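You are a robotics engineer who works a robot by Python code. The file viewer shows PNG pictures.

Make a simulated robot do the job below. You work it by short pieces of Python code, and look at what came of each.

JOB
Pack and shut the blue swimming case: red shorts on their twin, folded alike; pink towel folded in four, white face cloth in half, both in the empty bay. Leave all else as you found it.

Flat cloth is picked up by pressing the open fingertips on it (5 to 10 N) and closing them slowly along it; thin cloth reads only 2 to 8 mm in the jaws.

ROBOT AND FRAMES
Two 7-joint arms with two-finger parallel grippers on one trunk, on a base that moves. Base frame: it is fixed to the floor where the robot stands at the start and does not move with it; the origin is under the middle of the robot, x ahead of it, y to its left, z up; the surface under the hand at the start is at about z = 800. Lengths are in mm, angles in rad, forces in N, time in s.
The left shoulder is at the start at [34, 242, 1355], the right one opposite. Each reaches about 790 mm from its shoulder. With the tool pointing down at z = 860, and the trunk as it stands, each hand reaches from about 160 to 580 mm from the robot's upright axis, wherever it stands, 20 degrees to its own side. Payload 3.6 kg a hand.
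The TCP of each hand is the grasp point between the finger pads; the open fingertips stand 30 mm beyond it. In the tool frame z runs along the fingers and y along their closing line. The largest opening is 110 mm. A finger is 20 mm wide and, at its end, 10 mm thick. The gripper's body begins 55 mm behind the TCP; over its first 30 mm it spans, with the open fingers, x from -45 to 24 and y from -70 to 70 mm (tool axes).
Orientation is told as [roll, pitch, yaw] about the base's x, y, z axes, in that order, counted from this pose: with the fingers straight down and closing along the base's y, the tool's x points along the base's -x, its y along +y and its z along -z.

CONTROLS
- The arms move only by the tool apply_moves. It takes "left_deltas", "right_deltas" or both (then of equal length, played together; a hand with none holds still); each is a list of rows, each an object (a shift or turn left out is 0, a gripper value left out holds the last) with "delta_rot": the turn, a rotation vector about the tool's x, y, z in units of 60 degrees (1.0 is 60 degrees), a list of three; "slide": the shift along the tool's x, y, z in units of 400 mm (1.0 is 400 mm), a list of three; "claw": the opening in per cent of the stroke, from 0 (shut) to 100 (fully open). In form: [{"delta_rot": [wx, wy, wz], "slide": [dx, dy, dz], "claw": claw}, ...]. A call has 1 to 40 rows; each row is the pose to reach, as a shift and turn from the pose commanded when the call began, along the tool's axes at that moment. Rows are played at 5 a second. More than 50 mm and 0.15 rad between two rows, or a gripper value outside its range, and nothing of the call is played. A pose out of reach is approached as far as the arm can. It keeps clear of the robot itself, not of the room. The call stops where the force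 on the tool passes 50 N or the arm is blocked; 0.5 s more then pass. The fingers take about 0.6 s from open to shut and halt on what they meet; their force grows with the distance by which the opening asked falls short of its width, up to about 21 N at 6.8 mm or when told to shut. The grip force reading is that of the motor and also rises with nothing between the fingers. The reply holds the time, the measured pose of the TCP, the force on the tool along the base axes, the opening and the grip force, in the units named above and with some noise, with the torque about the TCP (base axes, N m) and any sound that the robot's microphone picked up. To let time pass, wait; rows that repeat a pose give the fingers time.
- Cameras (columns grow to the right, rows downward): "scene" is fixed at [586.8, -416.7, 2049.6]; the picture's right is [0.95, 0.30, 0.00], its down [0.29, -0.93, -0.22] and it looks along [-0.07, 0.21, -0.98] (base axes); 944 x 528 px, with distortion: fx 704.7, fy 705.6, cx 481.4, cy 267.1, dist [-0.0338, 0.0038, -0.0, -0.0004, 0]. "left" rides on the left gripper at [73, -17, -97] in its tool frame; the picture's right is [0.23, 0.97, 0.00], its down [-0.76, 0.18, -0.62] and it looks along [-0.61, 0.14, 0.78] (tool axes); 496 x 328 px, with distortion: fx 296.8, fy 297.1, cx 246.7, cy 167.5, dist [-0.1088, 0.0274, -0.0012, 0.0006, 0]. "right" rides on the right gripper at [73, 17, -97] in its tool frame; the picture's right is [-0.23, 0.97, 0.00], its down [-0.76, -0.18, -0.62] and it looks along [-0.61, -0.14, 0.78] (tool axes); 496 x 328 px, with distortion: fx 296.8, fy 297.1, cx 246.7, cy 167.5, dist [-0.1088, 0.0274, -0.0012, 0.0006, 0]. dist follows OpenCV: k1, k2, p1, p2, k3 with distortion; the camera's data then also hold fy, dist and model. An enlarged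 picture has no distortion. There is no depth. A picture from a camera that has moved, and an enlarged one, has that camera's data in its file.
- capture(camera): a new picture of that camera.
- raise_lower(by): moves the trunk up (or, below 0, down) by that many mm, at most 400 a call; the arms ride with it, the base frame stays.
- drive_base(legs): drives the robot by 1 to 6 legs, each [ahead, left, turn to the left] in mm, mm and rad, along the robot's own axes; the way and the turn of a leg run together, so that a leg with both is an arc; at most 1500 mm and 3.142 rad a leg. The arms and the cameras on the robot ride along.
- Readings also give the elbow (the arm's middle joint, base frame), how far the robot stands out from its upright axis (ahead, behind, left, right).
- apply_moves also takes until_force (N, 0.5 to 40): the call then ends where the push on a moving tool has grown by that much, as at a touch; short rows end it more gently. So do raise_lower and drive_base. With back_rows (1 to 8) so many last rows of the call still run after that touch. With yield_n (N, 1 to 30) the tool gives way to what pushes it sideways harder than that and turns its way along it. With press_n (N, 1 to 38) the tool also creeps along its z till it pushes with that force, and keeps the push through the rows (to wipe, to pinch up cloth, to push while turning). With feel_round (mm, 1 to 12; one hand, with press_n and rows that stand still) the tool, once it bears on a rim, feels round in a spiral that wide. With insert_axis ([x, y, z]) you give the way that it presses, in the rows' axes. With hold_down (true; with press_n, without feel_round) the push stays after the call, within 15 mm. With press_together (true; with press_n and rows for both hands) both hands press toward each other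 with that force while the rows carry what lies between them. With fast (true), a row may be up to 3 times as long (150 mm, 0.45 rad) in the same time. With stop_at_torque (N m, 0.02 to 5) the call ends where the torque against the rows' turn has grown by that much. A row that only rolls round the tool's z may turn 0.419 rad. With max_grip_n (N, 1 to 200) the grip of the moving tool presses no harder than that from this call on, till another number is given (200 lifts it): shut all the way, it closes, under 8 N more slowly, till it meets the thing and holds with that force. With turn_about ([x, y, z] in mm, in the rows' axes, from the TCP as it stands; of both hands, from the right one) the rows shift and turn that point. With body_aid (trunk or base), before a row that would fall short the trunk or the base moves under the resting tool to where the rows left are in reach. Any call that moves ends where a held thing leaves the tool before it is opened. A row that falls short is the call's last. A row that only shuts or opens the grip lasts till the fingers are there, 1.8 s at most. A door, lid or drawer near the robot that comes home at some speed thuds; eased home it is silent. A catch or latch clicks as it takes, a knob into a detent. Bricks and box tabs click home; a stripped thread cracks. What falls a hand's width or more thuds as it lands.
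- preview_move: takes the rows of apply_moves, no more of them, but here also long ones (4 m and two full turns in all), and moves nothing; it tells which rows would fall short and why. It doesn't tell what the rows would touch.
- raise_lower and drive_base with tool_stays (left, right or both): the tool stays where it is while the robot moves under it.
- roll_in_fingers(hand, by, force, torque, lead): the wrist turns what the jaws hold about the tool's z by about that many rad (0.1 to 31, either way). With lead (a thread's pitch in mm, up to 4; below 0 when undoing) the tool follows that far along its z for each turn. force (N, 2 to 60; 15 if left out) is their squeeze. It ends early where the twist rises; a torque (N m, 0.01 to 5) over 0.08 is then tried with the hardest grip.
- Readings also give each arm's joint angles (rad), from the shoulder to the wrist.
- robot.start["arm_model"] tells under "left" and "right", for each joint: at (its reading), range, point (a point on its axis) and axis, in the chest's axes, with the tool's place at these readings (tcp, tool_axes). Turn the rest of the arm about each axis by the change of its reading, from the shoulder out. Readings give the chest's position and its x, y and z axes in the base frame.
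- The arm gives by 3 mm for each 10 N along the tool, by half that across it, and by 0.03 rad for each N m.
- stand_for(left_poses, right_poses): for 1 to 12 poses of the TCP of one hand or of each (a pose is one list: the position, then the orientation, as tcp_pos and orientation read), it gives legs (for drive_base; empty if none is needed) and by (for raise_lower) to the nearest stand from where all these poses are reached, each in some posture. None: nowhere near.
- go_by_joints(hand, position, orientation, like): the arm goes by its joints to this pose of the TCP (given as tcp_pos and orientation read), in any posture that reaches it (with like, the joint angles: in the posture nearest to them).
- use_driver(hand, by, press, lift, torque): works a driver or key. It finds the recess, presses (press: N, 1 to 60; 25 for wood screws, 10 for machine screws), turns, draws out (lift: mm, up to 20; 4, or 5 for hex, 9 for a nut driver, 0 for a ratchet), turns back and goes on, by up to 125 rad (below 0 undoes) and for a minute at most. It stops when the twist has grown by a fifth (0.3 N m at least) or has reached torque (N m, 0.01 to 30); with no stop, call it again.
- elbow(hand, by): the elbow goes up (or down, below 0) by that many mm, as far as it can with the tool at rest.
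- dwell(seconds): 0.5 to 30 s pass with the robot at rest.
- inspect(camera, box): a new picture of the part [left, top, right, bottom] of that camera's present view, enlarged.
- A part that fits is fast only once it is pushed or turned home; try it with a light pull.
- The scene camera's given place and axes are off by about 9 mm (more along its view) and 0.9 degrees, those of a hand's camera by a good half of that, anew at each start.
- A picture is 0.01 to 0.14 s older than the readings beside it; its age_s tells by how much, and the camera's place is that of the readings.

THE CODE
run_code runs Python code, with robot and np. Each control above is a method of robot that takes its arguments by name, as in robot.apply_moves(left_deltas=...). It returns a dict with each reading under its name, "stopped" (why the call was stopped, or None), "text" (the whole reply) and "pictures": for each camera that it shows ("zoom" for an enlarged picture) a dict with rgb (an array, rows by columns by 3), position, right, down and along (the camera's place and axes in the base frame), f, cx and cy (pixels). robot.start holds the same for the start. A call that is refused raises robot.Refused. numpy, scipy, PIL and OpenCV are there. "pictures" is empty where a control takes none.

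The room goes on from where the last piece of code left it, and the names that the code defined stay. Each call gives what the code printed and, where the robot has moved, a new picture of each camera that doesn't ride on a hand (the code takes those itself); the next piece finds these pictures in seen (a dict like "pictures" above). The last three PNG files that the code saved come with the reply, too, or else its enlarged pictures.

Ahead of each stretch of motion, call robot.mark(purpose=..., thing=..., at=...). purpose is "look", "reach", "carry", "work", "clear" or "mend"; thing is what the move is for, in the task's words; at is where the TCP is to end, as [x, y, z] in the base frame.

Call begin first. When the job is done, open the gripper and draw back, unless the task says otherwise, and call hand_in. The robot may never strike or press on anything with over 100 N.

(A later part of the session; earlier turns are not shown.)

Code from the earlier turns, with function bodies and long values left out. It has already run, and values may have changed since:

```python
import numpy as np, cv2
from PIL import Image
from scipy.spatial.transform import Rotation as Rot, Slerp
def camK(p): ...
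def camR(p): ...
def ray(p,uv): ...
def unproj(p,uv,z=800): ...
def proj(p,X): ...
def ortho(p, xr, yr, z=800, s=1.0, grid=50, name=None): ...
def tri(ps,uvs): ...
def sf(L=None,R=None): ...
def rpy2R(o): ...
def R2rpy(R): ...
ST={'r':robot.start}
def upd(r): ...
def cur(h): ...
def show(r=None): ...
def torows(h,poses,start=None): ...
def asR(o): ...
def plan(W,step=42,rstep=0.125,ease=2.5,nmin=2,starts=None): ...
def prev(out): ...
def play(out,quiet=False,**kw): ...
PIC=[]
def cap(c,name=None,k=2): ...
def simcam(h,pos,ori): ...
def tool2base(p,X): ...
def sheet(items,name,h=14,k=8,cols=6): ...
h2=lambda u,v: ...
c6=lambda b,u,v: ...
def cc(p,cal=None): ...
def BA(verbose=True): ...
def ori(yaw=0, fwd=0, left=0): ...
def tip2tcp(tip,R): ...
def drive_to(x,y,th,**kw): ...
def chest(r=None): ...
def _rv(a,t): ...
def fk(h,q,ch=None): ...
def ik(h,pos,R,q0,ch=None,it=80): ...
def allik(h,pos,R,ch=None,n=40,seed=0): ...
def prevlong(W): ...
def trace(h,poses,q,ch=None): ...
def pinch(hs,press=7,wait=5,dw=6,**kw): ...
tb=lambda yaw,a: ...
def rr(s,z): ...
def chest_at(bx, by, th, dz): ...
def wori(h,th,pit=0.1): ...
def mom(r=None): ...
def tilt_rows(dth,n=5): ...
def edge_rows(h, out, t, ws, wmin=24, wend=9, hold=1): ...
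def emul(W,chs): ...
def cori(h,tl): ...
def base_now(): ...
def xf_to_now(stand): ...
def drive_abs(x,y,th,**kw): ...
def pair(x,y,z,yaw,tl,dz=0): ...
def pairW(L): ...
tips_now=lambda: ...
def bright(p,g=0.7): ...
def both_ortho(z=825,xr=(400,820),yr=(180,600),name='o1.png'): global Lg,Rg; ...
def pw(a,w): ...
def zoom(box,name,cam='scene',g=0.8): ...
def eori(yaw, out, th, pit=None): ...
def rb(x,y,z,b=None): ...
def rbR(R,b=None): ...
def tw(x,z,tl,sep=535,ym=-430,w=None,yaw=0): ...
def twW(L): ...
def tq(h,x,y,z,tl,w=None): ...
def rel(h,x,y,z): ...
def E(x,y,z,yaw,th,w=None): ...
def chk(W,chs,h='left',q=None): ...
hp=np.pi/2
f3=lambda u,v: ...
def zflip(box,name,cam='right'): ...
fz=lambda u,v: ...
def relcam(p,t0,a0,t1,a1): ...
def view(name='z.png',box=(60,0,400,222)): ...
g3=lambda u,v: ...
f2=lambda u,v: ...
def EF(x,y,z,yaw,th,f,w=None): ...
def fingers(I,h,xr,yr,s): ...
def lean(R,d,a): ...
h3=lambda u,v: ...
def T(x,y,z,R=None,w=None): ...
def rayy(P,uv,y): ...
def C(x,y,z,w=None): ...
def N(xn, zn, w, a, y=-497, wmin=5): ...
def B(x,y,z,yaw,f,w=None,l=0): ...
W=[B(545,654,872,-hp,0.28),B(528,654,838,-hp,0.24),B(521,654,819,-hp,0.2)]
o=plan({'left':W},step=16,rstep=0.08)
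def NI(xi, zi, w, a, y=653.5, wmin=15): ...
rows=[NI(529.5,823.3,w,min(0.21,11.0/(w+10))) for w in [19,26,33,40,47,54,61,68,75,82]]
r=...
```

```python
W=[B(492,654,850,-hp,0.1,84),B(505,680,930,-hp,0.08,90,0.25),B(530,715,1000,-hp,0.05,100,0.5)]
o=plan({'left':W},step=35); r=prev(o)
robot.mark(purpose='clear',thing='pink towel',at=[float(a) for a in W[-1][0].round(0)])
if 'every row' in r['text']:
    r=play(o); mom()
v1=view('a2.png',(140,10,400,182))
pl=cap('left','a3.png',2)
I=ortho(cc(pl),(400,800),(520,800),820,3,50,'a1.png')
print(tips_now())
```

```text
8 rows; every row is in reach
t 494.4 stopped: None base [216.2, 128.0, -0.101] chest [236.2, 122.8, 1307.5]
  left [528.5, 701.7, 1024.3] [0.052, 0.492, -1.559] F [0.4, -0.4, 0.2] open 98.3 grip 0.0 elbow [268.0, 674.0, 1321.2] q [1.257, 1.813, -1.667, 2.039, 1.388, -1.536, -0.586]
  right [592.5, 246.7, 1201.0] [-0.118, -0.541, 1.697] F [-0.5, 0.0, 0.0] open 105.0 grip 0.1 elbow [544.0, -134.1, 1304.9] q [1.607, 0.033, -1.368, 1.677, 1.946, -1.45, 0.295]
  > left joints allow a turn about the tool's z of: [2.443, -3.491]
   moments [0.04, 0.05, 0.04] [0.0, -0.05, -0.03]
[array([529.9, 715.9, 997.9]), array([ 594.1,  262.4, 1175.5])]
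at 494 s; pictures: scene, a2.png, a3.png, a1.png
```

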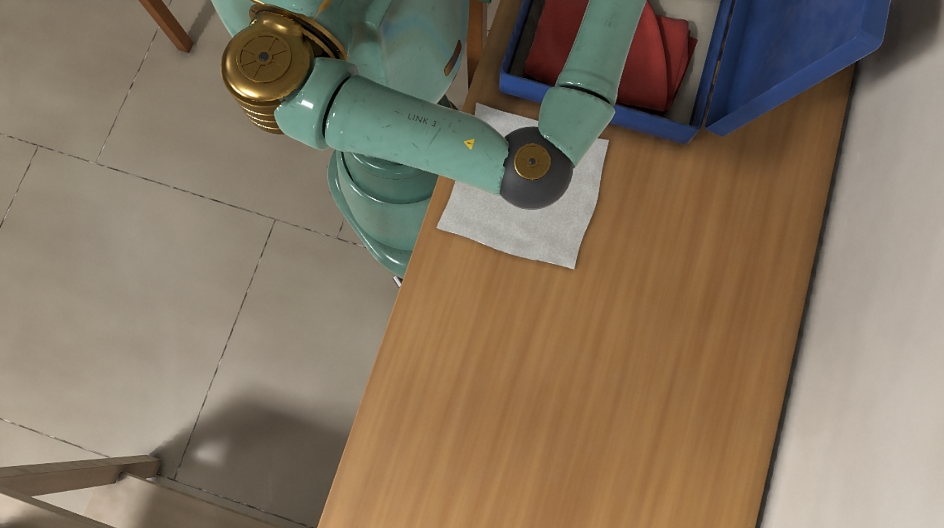

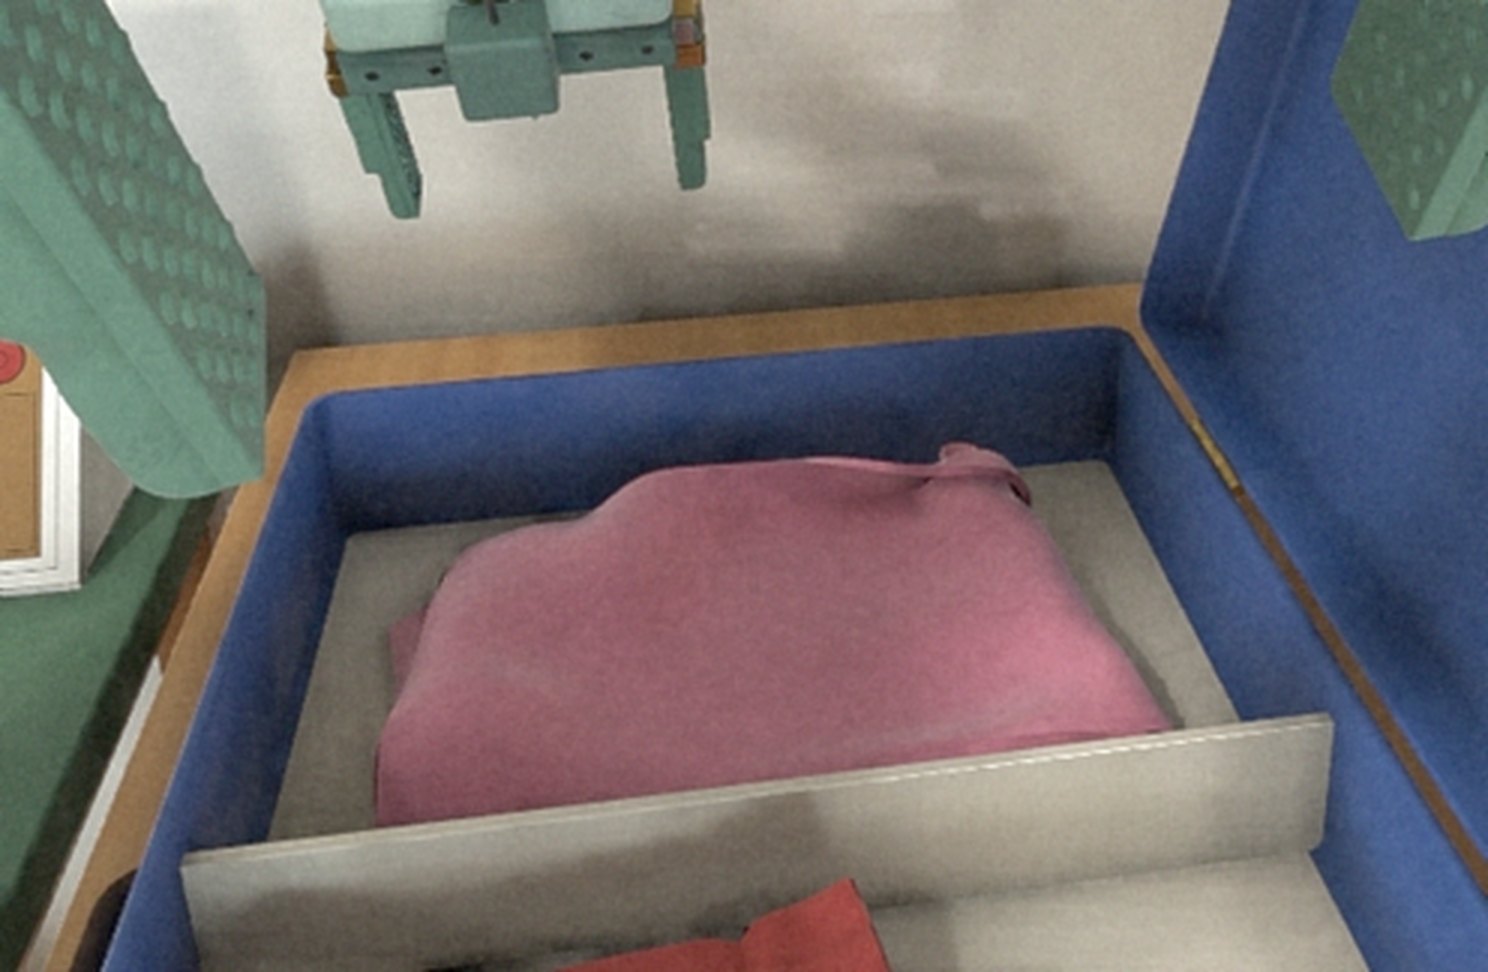

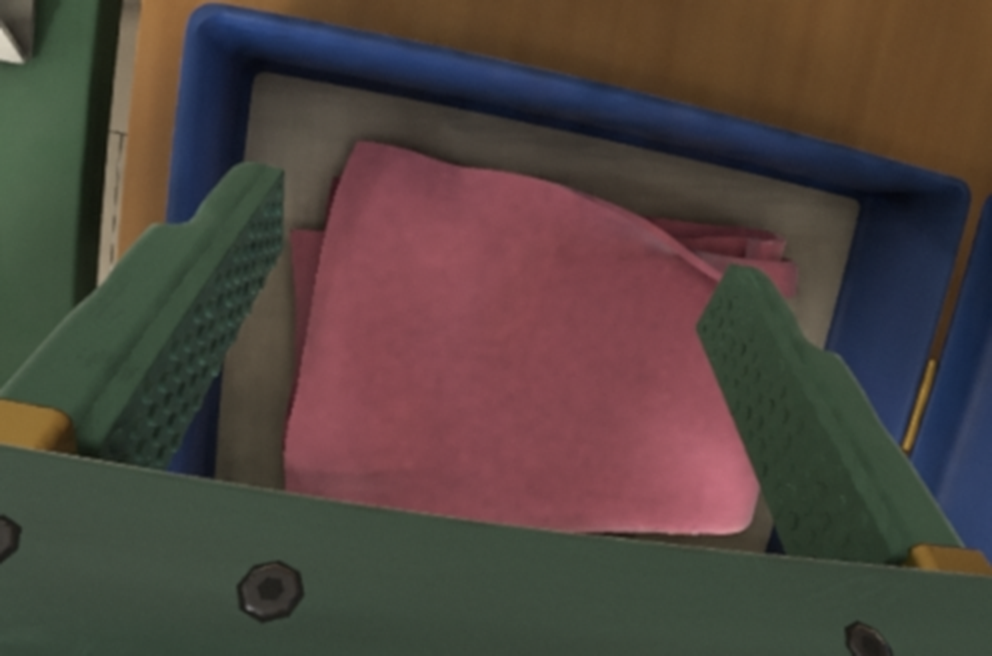

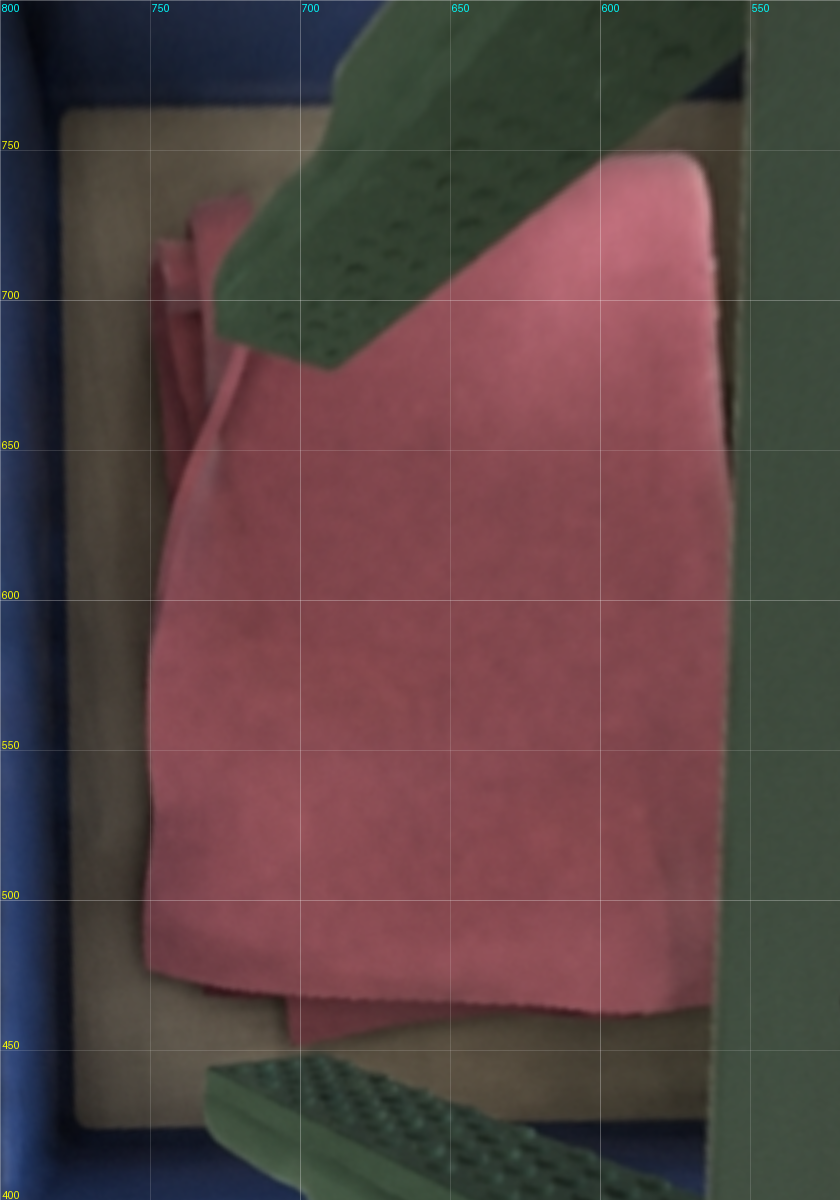

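```python
print(ST['r']['text'])
print([k for k in robot.start.keys()])
print(robot.start['text'][:1500])
Image.fromarray(robot.start['pictures']['scene']['rgb']).resize((1888,1056),Image.LANCZOS).save('a1.png')
z1=zoom([380,60,680,300],'a0.png','scene')
I=ortho(cc(z1),(350,700),(-150,220),802,2.5,50,'a2.png')
```

```text
clock: 494.4
left_tcp_pos: [528.5, 701.7, 1024.3]
left_orientation: [0.052, 0.492, -1.559]
left_ft_force: [0.4, -0.4, 0.2]
left_moment: [0.04, 0.05, 0.04]
left_opening: 98.3
left_grip_force: 0.0
left_joint angles: [1.257, 1.813, -1.667, 2.039, 1.388, -1.536, -0.586]
left_elbow: [268.0, 674.0, 1321.2]
right_tcp_pos: [592.5, 246.7, 1201.0]
right_orientation: [-0.118, -0.541, 1.697]
right_ft_force: [-0.5, 0.0, 0.0]
right_moment: [0.0, -0.05, -0.03]
right_opening: 105.0
right_grip_force: 0.1
right_joint angles: [1.607, 0.033, -1.368, 1.677, 1.946, -1.45, 0.295]
right_elbow: [544.0, -134.1, 1304.9]
left joints allow a turn about the tool's z of: [2.443, -3.491]
trunk travel left (down, up): [-421.0, 342.0]
robot x, y, heading: [216.2, 128.0, -0.101]
stands out: [430.0, 320.0, 640.0, 300.0]
chest position: [236.2, 122.8, 1307.5]
chest axes: [[0.9929, -0.1014, -0.0614], [0.1016, 0.9948, -0.0003], [0.0611, -0.006, 0.9981]]
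['stopped', 'text', 'clock', 'left_tcp_pos', 'left_orientation', 'left_ft_force', 'left_moment', 'left_opening', 'left_grip_force', 'left_joint angles', 'left_elbow', 'right_tcp_pos', 'right_orientation', 'right_ft_force', 'right_moment', 'right_opening', 'right_grip_force', 'right_joint angles', 'right_elbow', 'trunk travel left (down, up)', 'robot x, y, heading', 'stands out', 'chest position', 'chest axes', 'pictures', 'arm_model']
clock: 0.0
left_tcp_pos: [405.7, 73.7, 1029.1]
left_orientation: [0.005, 0.0, 0.007]
left_ft_force: [0.0, 0.0, 0.0]
left_moment: [0.0, 0.0, 0.0]
left_opening: 110.0
left_grip_force: 0.0
left_joint angles: [0.77, 0.276, -0.946, 1.751, 1.772, -2.51, 2.056]
left_elbow: [250.8, 304.0, 1138.1]
right_tcp_pos: [458.7, -308.6, 1045.4]
right_orientation: [0.0, -0.009, 0.0]
right_ft_force: [0.0, 0.0, 0.0]
right_moment: [0.0, 0.0, 0.0]
right_opening: 110.0
right_grip_force: 0.1
right_joint angles: [0.651, -0.274, 0.513, 1.682, 1.283, 2.859, 1.246]
right_elbow: [229.1, -170.9, 1120.0]
trunk travel left (down, up): [-469.0, 295.0]
robot x, y, heading: [2.3, -3.0, 0.005]
stands out: [510.0, 270.0, 370.0, 380.0]
chest position: [14.6, -0.1, 1355.2]
chest axes: [[0.9992, 0.0, -0.0394], [0.0, 1.0, 0.0], [0.0394, 0.0, 0.9992]]
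at 494 s; pictures: a1.png, a0.png, a2.png
```

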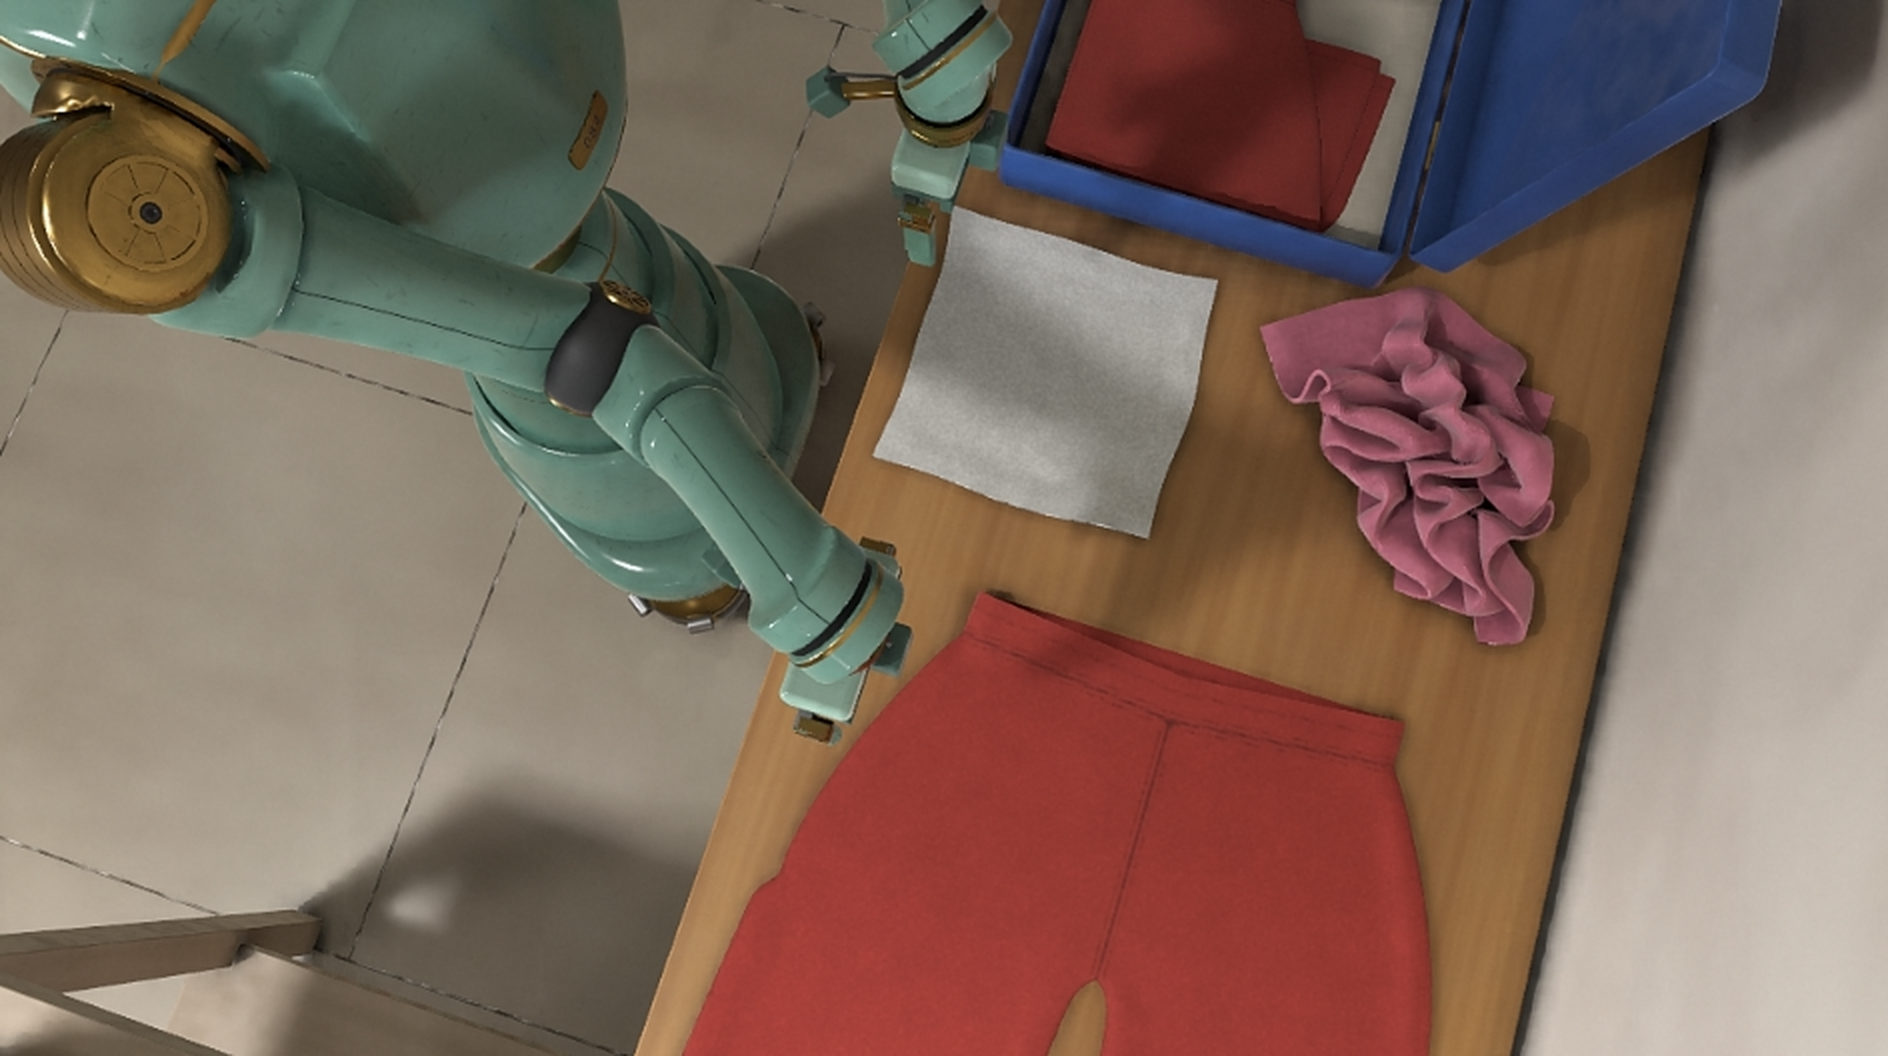

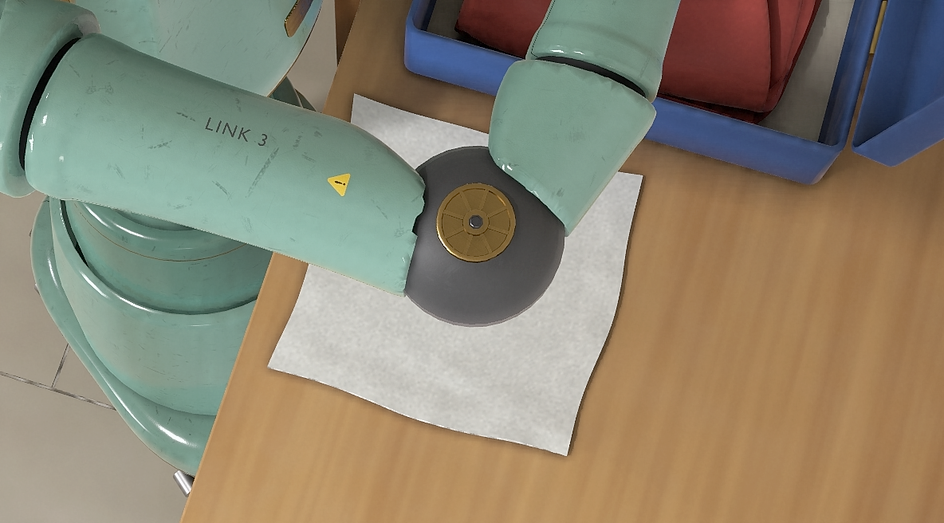

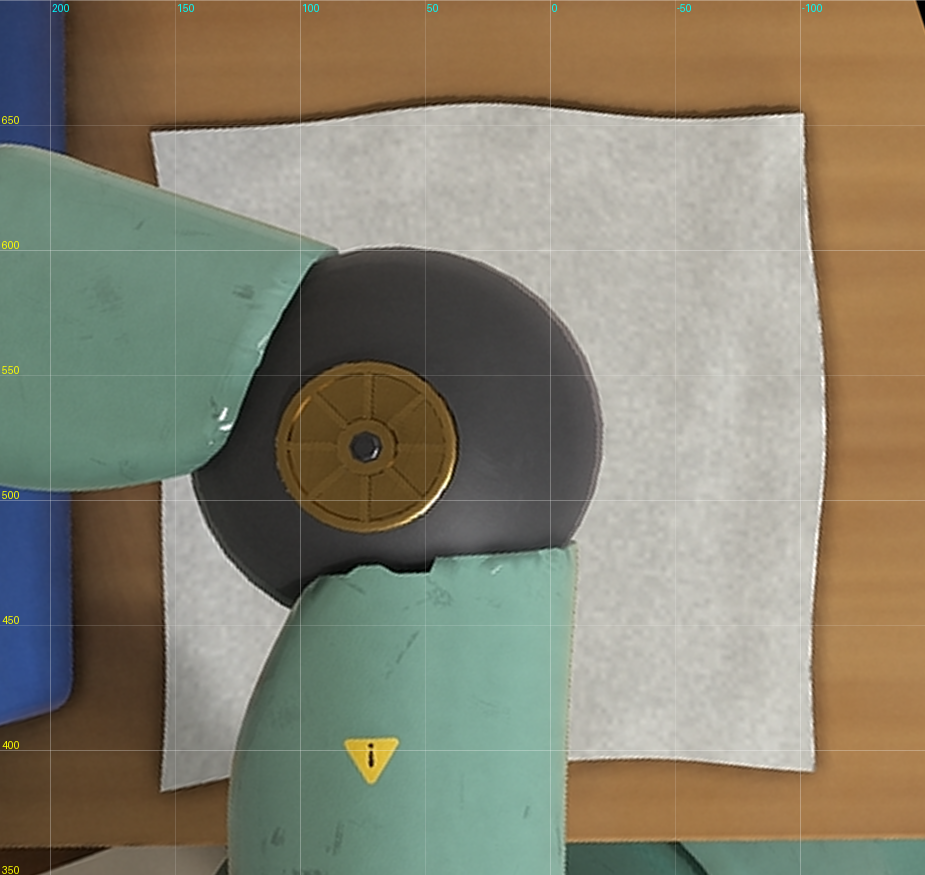

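```python
P0=dict(robot.start['pictures']['scene']); P0['cam']='scene'; P0=cc(P0)
for n,uv,z in [('FR wheel',(700,630),60),('FR wheel2',(635,610),60),('FR lobe',(640,600),180),('FL wheel',(830,370),60),('FL wheel2',(818,312),60),('FL lobe',(800,300),180),('side',(500,470),180),('side',(468,390),180),('front',(800,450),180)]:
    q=unproj(P0,[h2(*uv)],z)[0]; print(n,q.round(0),np.hypot(*q[:2]).round(0),np.degrees(np.arctan2(q[1],q[0])).round(0))
print(len(PIC),[ (i,p['cam']) for i,p in enumerate(PIC) if p['cam']=='scene'])
sc=[p for p in PIC if p['cam']=='scene']
Image.fromarray(sc[-1]['rgb'][0:200,100:600]).resize((1500,600),Image.LANCZOS).save('a1.png')
I=ortho(cc(sc[-1]),(-500,600),(100,900),0,1.0,100,'a2.png')
I=ortho(P0,(-350,400),(-400,400),150,1.2,100,'a3.png')
```

```text
FR wheel [ 125. -240.   60.] 270.0 -62.0
FR wheel2 [  26. -242.   60.] 243.0 -84.0
FR lobe [  61. -237.  180.] 245.0 -76.0
FL wheel [173. 186.  60.] 254.0 47.0
FL wheel2 [125. 268.  60.] 296.0 65.0
FL lobe [123. 236. 180.] 266.0 62.0
side [-189. -127.  180.] 228.0 -146.0
side [-276.  -34.  180.] 278.0 -173.0
front [197.  28. 180.] 199.0 8.0
186 [(0, 'scene'), (5, 'scene'), (7, 'scene'), (13, 'scene'), (16, 'scene'), (19, 'scene'), (22, 'scene'), (25, 'scene'), (28, 'scene'), (34, 'scene'), (43, 'scene'), (46, 'scene'), (62, 'scene'), (64, 'scene'), (73, 'scene'), (76, 'scene'), (79, 'scene'), (90, 'scene'), (93, 'scene'), (96, 'scene'), (99, 'scene'), (100, 'scene'), (109, 'scene'), (118, 'scene'), (120, 'scene'), (154, 'scene')]
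at 494 s; pictures: a1.png, a2.png, a3.png
```

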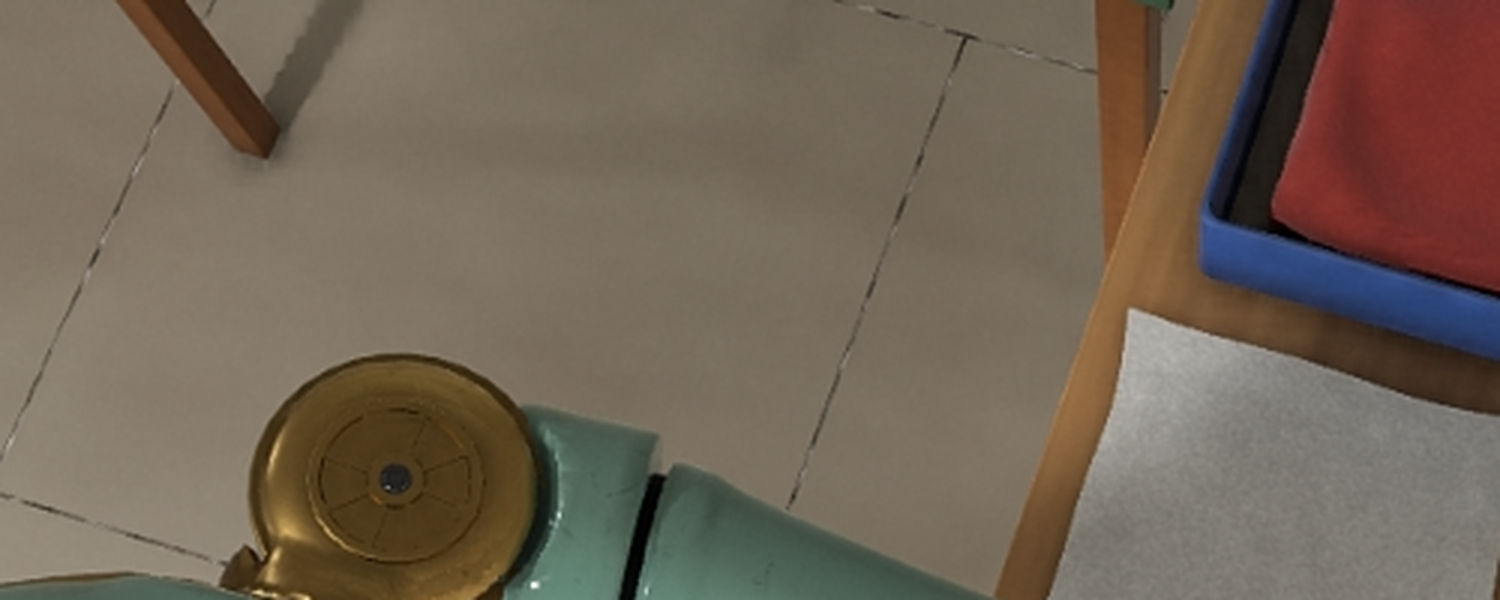

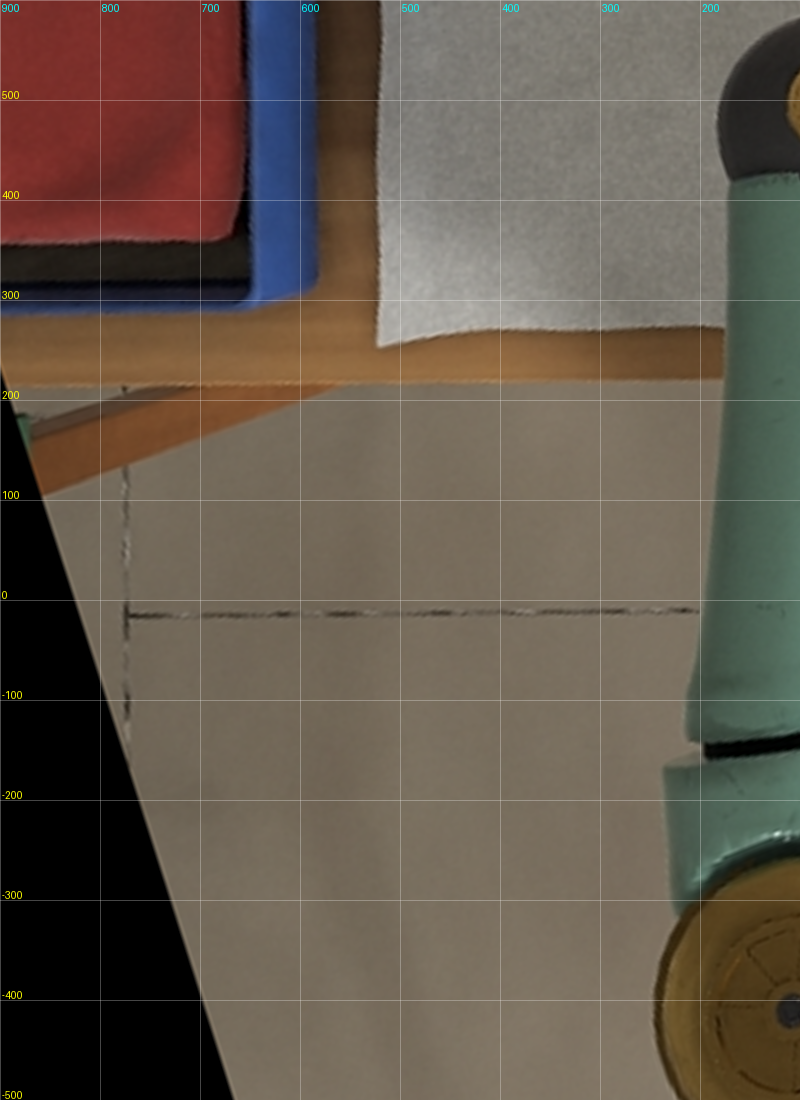

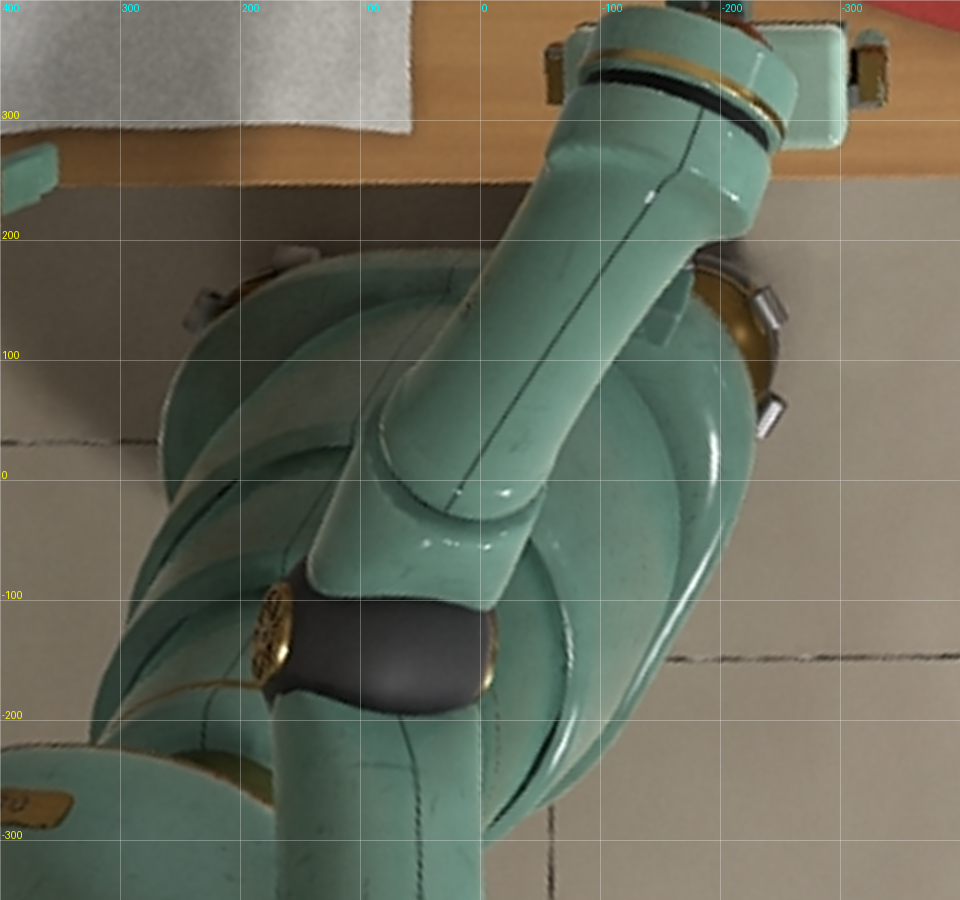

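```python
S=cc(sc[-1])
print('far leg foot',unproj(S,[(188.3,51.7),(179,49),(193,43)],0).round(0))
print('near leg left edge / corner / right edge at several z')
for uv in [(465.5,10),(468,75),(482,10),(486.5,10),(490,2)]:
    a=unproj(S,[uv],0)[0]; c=np.array(S['position'])
    print(uv,[ (c+(a-c)*((y-c[1])/(a[1]-c[1]))).round(0).tolist() for y in (410,430)])
pr=cap('right'); Image.fromarray(pr['rgb'][::-1,::-1]).resize((1488,984),Image.LANCZOS).save('a1.png')
pl=cap('left','a2.png',2)
```

```text
far leg foot [[-689.  408.    0.]
 [-722.  407.    0.]
 [-687.  441.    0.]]
near leg left edge / corner / right edge at several z
(465.5, 10) [[275.0, 410.0, 684.0], [267.0, 430.0, 651.0]]
(468, 75) [[274.0, 410.0, 391.0], [266.0, 430.0, 351.0]]
(482, 10) [[313.0, 410.0, 702.0], [306.0, 430.0, 669.0]]
(486.5, 10) [[323.0, 410.0, 707.0], [317.0, 430.0, 674.0]]
(490, 2) [[331.0, 410.0, 740.0], [324.0, 430.0, 708.0]]
at 494 s; pictures: a1.png, a2.png
```

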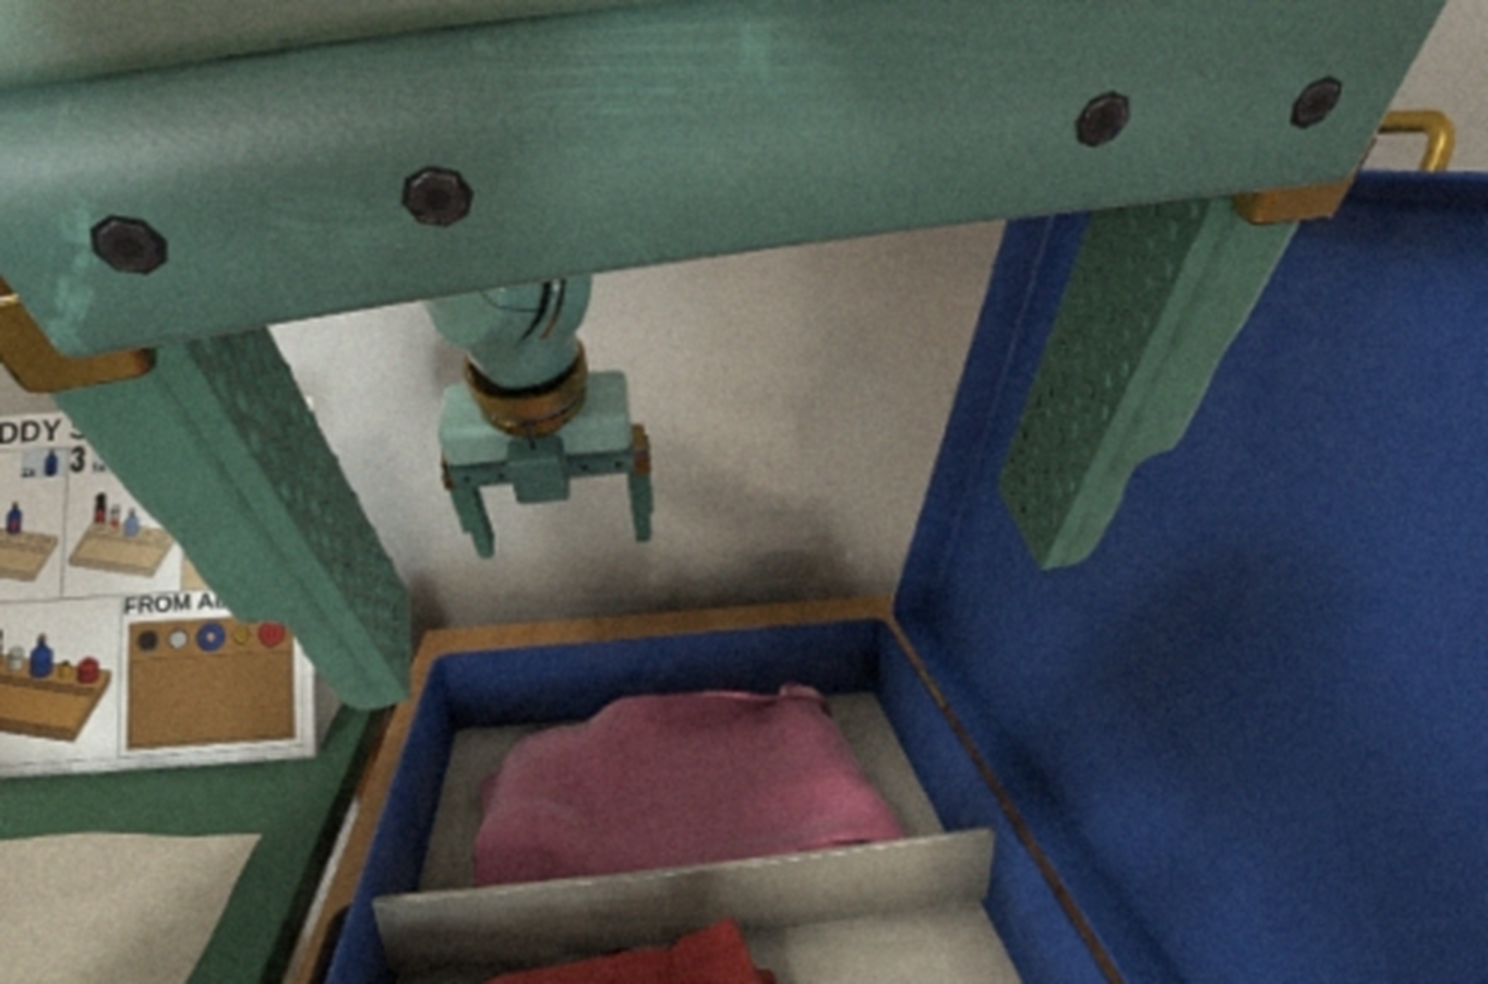

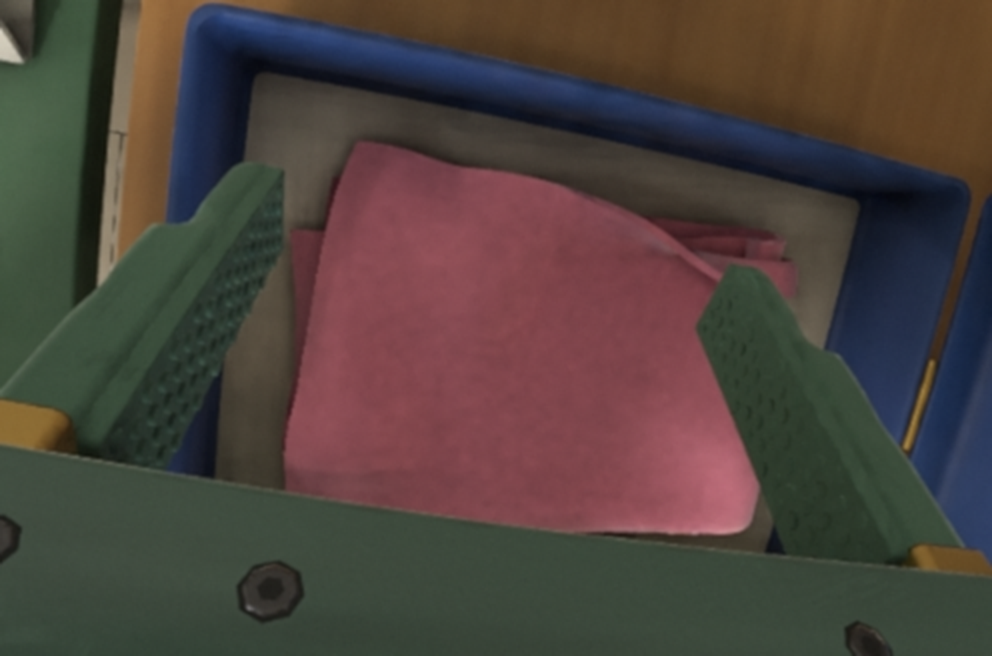

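```python
import itertools
st2=(215,158,1.1)
def HL(x,y,z,l,f=0.15,w=None):
    R=Rot.from_rotvec([l,0,0]).as_matrix()@ori(0,f,0); return (tip2tcp([x,y,z],R),R,w)
def HR(x,y,z,l,f=0.2,w=None):
    R=Rot.from_rotvec([l,0,0]).as_matrix()@ori(np.pi,f,0); return (tip2tcp([x,y,z],R),R,w)
path=[(480,1040,0.2),(620,1030,0.55),(722,985,0.7),(715,955,0.7),(650,895,0.6),(605,838,0.5)]
ch=chest_at(*st2,-48)
WL=[HL(503,y,z,l) for y,z,l in path]; WR=[HR(701,y,z,l) for y,z,l in path]
print(chest(), chest_at(216.2,128,-0.101,-48))
emul({'left':[w[:2] for w in WL],'right':[w[:2] for w in WR]},[ch]*len(path))
for h,W_ in [('left',WL),('right',WR)]:
    for w in W_:
        sh=ch[0]+ch[1]@[19.4,241.7*(1 if h=='left' else -1),0]; print(h,np.linalg.norm(w[0]-190*w[1][:,2]-sh).round(0),(w[0]-190*w[1][:,2]).round(0))
```

```text
(array([ 236.2,  122.8, 1307.5]), array([[ 1. ,  0.1,  0.1],
       [-0.1,  1. , -0. ],
       [-0.1, -0. ,  1. ]])) (array([ 242. ,  125.4, 1307. ]), array([[ 1. ,  0.1,  0.1],
       [-0.1,  1. , -0. ],
       [-0.1,  0. ,  1. ]]))
every row is in reach
left 471.0 [ 470.  437. 1253.]
left 500.0 [ 470.  506. 1215.]
left 549.0 [ 470.  582. 1151.]
left 555.0 [ 470.  575. 1121.]
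left 551.0 [ 470.  527. 1075.]
left 562.0 [ 470.  501. 1029.]
right 409.0 [ 657.  437. 1251.]
right 476.0 [ 657.  507. 1214.]
right 558.0 [ 657.  583. 1150.]
right 561.0 [ 657.  576. 1120.]
right 538.0 [ 657.  528. 1073.]
right 539.0 [ 657.  502. 1027.]
at 494 s; pictures: scene
```

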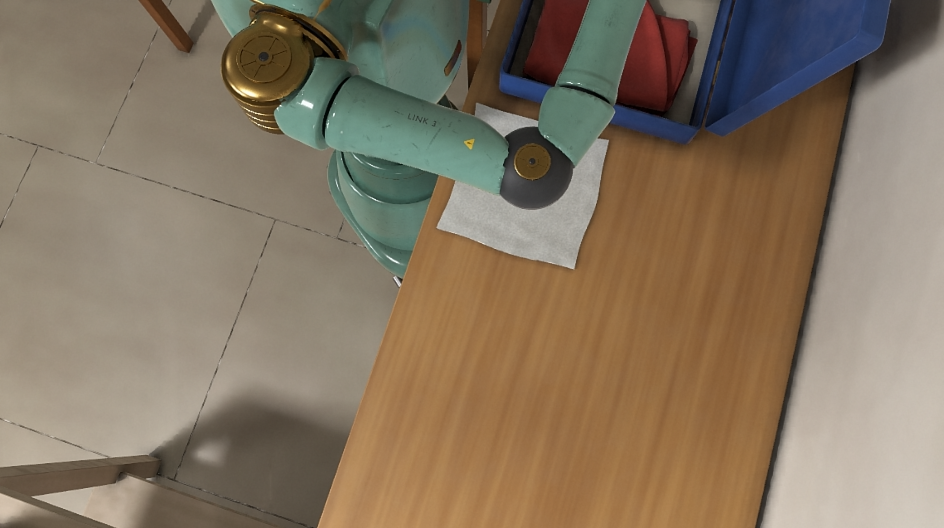

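```python
RL_=ori(-hp+0.027,0,0); RR_=ori(hp+0.027,0,0)
W={'left':[B(535,520,1015,-hp,0.04,85,0.3),B(525,250,985,-hp,0.0,62,0.05),T(518,135,915,RL_,52),T(518,125,860,RL_,50)],
   'right':[(np.array([570,120,1140.]),ori(hp+0.08,0.03,0.35),90),(np.array([535,-40,1020.]),ori(hp+0.04,0,0.08),64),T(524,-73,915,RR_,52),T(524,-73,860,RR_,50)]}
o=plan(W,step=46); r=prev(o)
robot.mark(purpose='reach',thing='white face cloth',at=[518,125,832])
if 'every row' in r['text']:
    r=play(o); mom()
pl=cap('left'); pr=cap('right')
I1=ortho(cc(pl),(350,700),(-150,220),802,2,50); fingers(I1,'left',(350,700),(-150,220),2)
I2=ortho(cc(pr),(350,700),(-150,220),804,2,50); fingers(I2,'right',(350,700),(-150,220),2)
J=Image.new('RGB',(I1.width*2,I1.height)); J.paste(I1,(0,0)); J.paste(I2,(I1.width,0)); J.save('a1.png')
z1=zoom([380,60,680,300],'a0.png','scene')
```

```text
16 rows; every row is in reach
t 498.3 stopped: None base [216.2, 128.0, -0.101] chest [236.2, 122.4, 1307.7]
  left [516.0, 125.0, 887.3] [-0.004, 0.007, -1.548] F [0.4, -0.3, 0.4] open 49.4 grip 0.1 elbow [531.9, 408.1, 1127.0] q [1.011, 0.328, -1.684, 1.861, 1.466, -1.77, 0.707]
  right [524.1, -73.9, 890.0] [0.003, -0.002, 1.6] F [-0.3, -0.1, 0.2] open 49.1 grip 0.1 elbow [430.9, -328.1, 1184.3] q [1.148, 0.728, -1.792, 2.002, 1.428, -1.496, 0.141]
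  > left joints allow a turn about the tool's z of: [3.665, -2.269]
  > right joints allow a turn about the tool's z of: [2.793, -3.142]
   moments [0.04, 0.05, 0.02] [0.02, -0.04, 0.01]
at 498 s; pictures: scene, a1.png, a0.png
```

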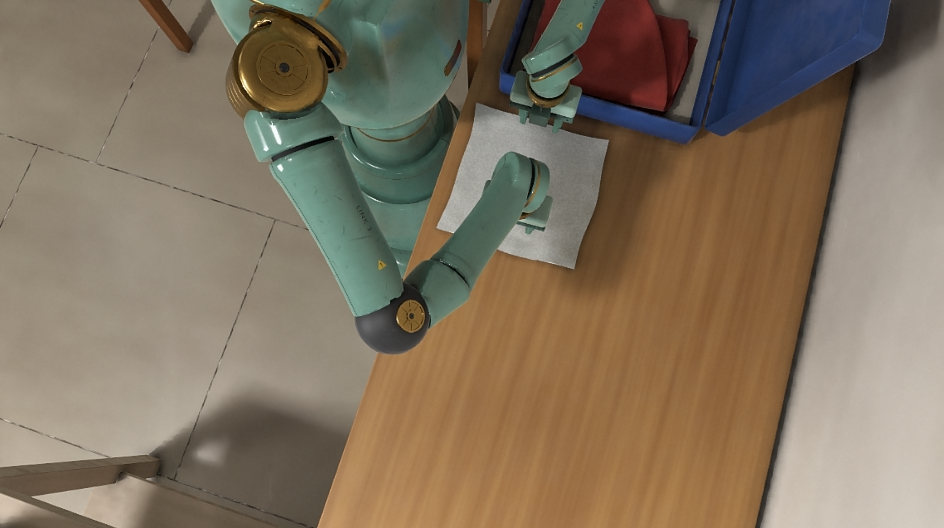

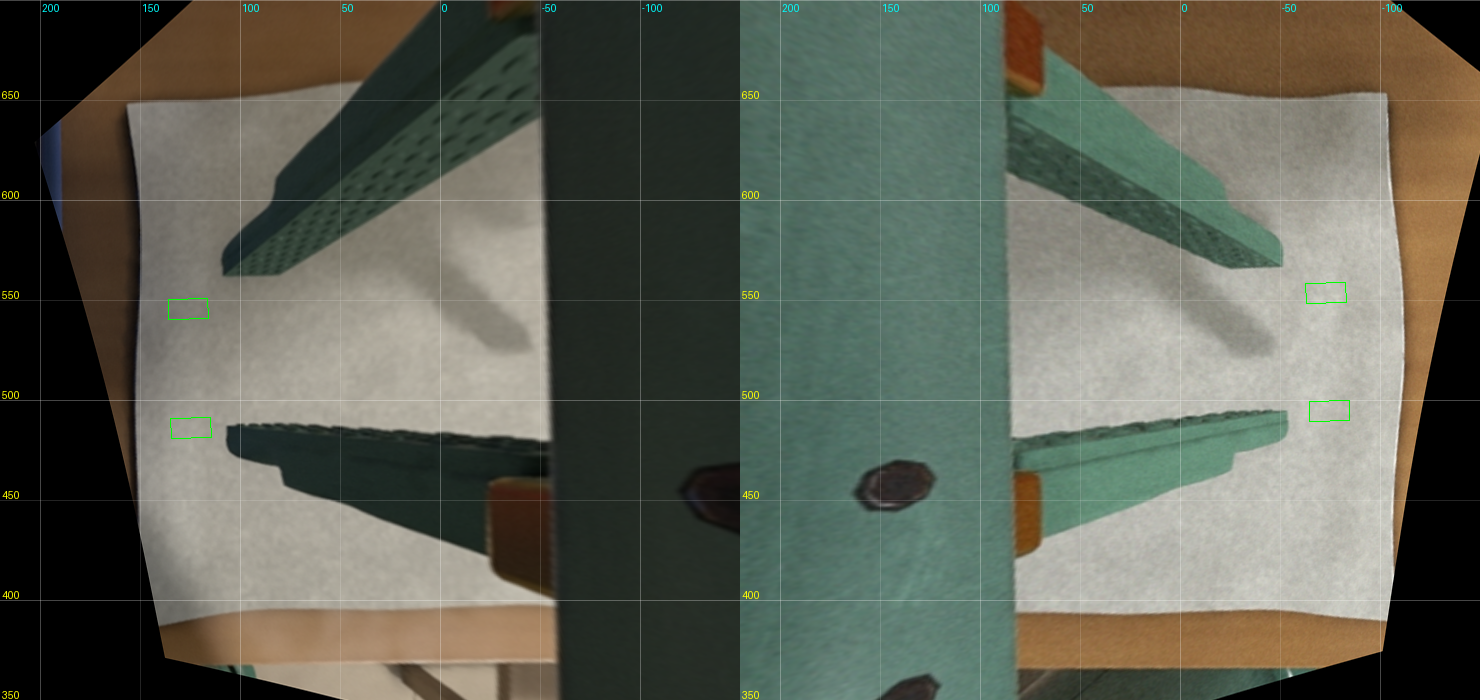

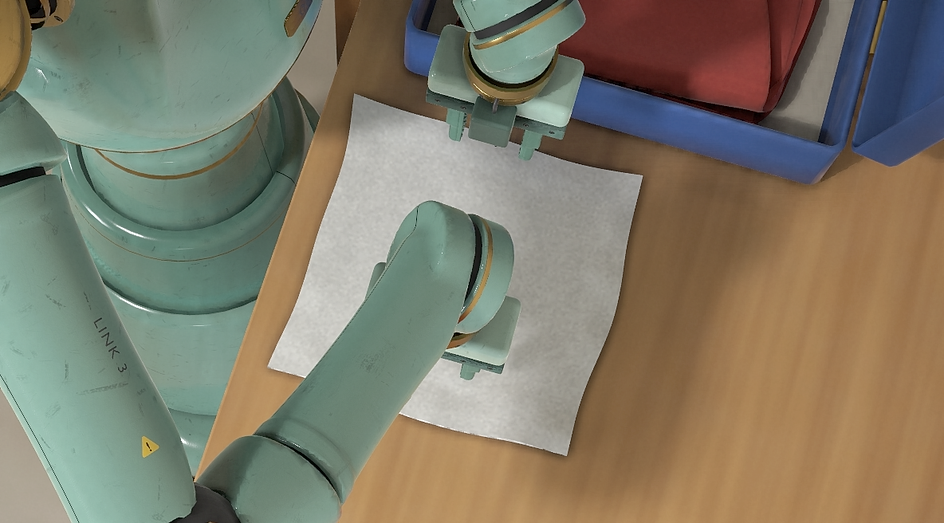

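```python
RL_=ori(-hp+0.015,0,0); RR_=ori(hp+0.015,0,0)
W={'left':[T(520.5,121,825,RL_,52),T(520.5,120,805,RL_,52)],'right':[T(522.5,-77,826,RR_,52),T(522.5,-78,806,RR_,52)]}
o=plan(W,step=22); r=prev(o)
robot.mark(purpose='reach',thing='white face cloth',at=[520,120,832])
r=play(o,quiet=True)
a,b=W['left'][-1],W['right'][-1]
r=play({'left':[(a[0],a[1],None)]*5,'right':[(b[0],b[1],None)]*5},press_n=7); mom()
print(tips_now())
```

```text
5 rows; every row is in reach
t 500.8 stopped: None base [216.2, 128.0, -0.101] chest [235.5, 122.3, 1307.9]
  left [520.7, 119.9, 832.8] [-0.002, 0.002, -1.55] F [-0.1, 0.7, 7.7] open 52.3 grip 0.0 elbow [514.2, 398.1, 1101.1] q [0.911, 0.288, -1.693, 1.682, 1.323, -1.632, 0.56]
  right [522.6, -77.9, 835.2] [-0.001, 0.004, 1.585] F [-1.1, -1.1, 6.4] open 52.1 grip 0.0 elbow [423.2, -315.9, 1156.1] q [1.037, 0.684, -1.805, 1.854, 1.295, -1.381, 0.075]
  > left joints allow a turn about the tool's z of: [3.665, -2.967]
  > right joints allow a turn about the tool's z of: [2.967, -3.142]
   moments [0.1, -0.01, 0.0] [-0.06, -0.05, 0.01]
[array([520.6, 120. , 802.8]), array([522.6, -78. , 805.2])]
at 501 s; pictures: scene
```

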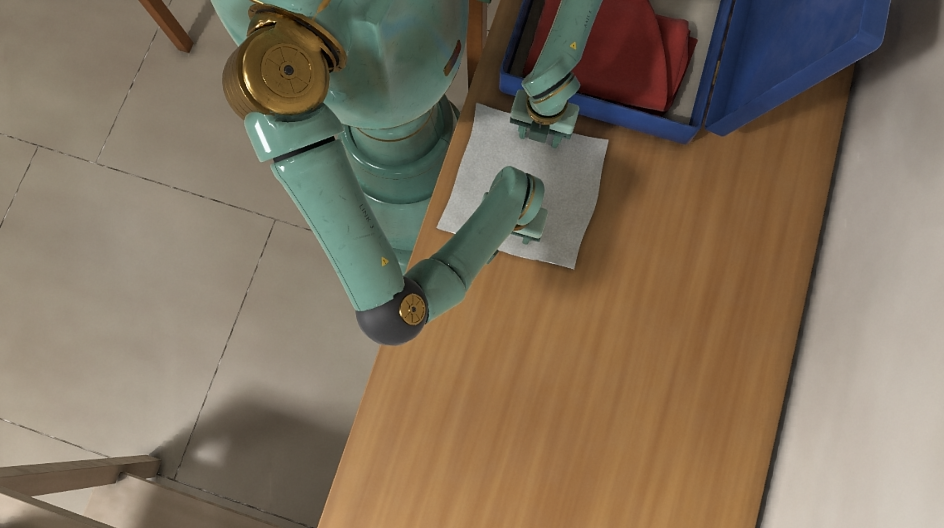

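```python
(pa,Ra),(pb,Rb_)=cur('left'),cur('right')
ws=[47,42,37,32,27,22,17,12,7,2,0,0]
robot.mark(purpose='work',thing='white face cloth',at=[520,120,832])
r=play({'left':[(pa,Ra,w) for w in ws],'right':[(pb,Rb_,w) for w in ws]},press_n=7); mom()
pl=cap('left','a2.png',2); pr=cap('right','a3.png',2)
z1=zoom([380,60,680,300],'a0.png','scene')
```

```text
t 514.8 stopped: None base [216.2, 128.0, -0.101] chest [235.7, 122.4, 1307.8]
  left [520.5, 120.0, 832.8] [-0.002, -0.002, -1.55] F [0.5, -0.9, 7.1] open 7.6 grip 3.4 elbow [514.0, 399.1, 1101.1] q [0.909, 0.29, -1.693, 1.686, 1.319, -1.63, 0.559]
  right [522.4, -77.4, 835.2] [-0.005, -0.004, 1.583] F [0.2, 1.5, 6.5] open 7.1 grip 6.3 elbow [421.9, -316.8, 1154.9] q [1.031, 0.689, -1.801, 1.857, 1.288, -1.372, 0.072]
  > left joints allow a turn about the tool's z of: [3.665, -2.967]
  > right joints allow a turn about the tool's z of: [2.967, -3.142]
   moments [0.02, 0.02, 0.01] [0.01, -0.05, 0.02]
at 515 s; pictures: scene, a2.png, a3.png, a0.png
```

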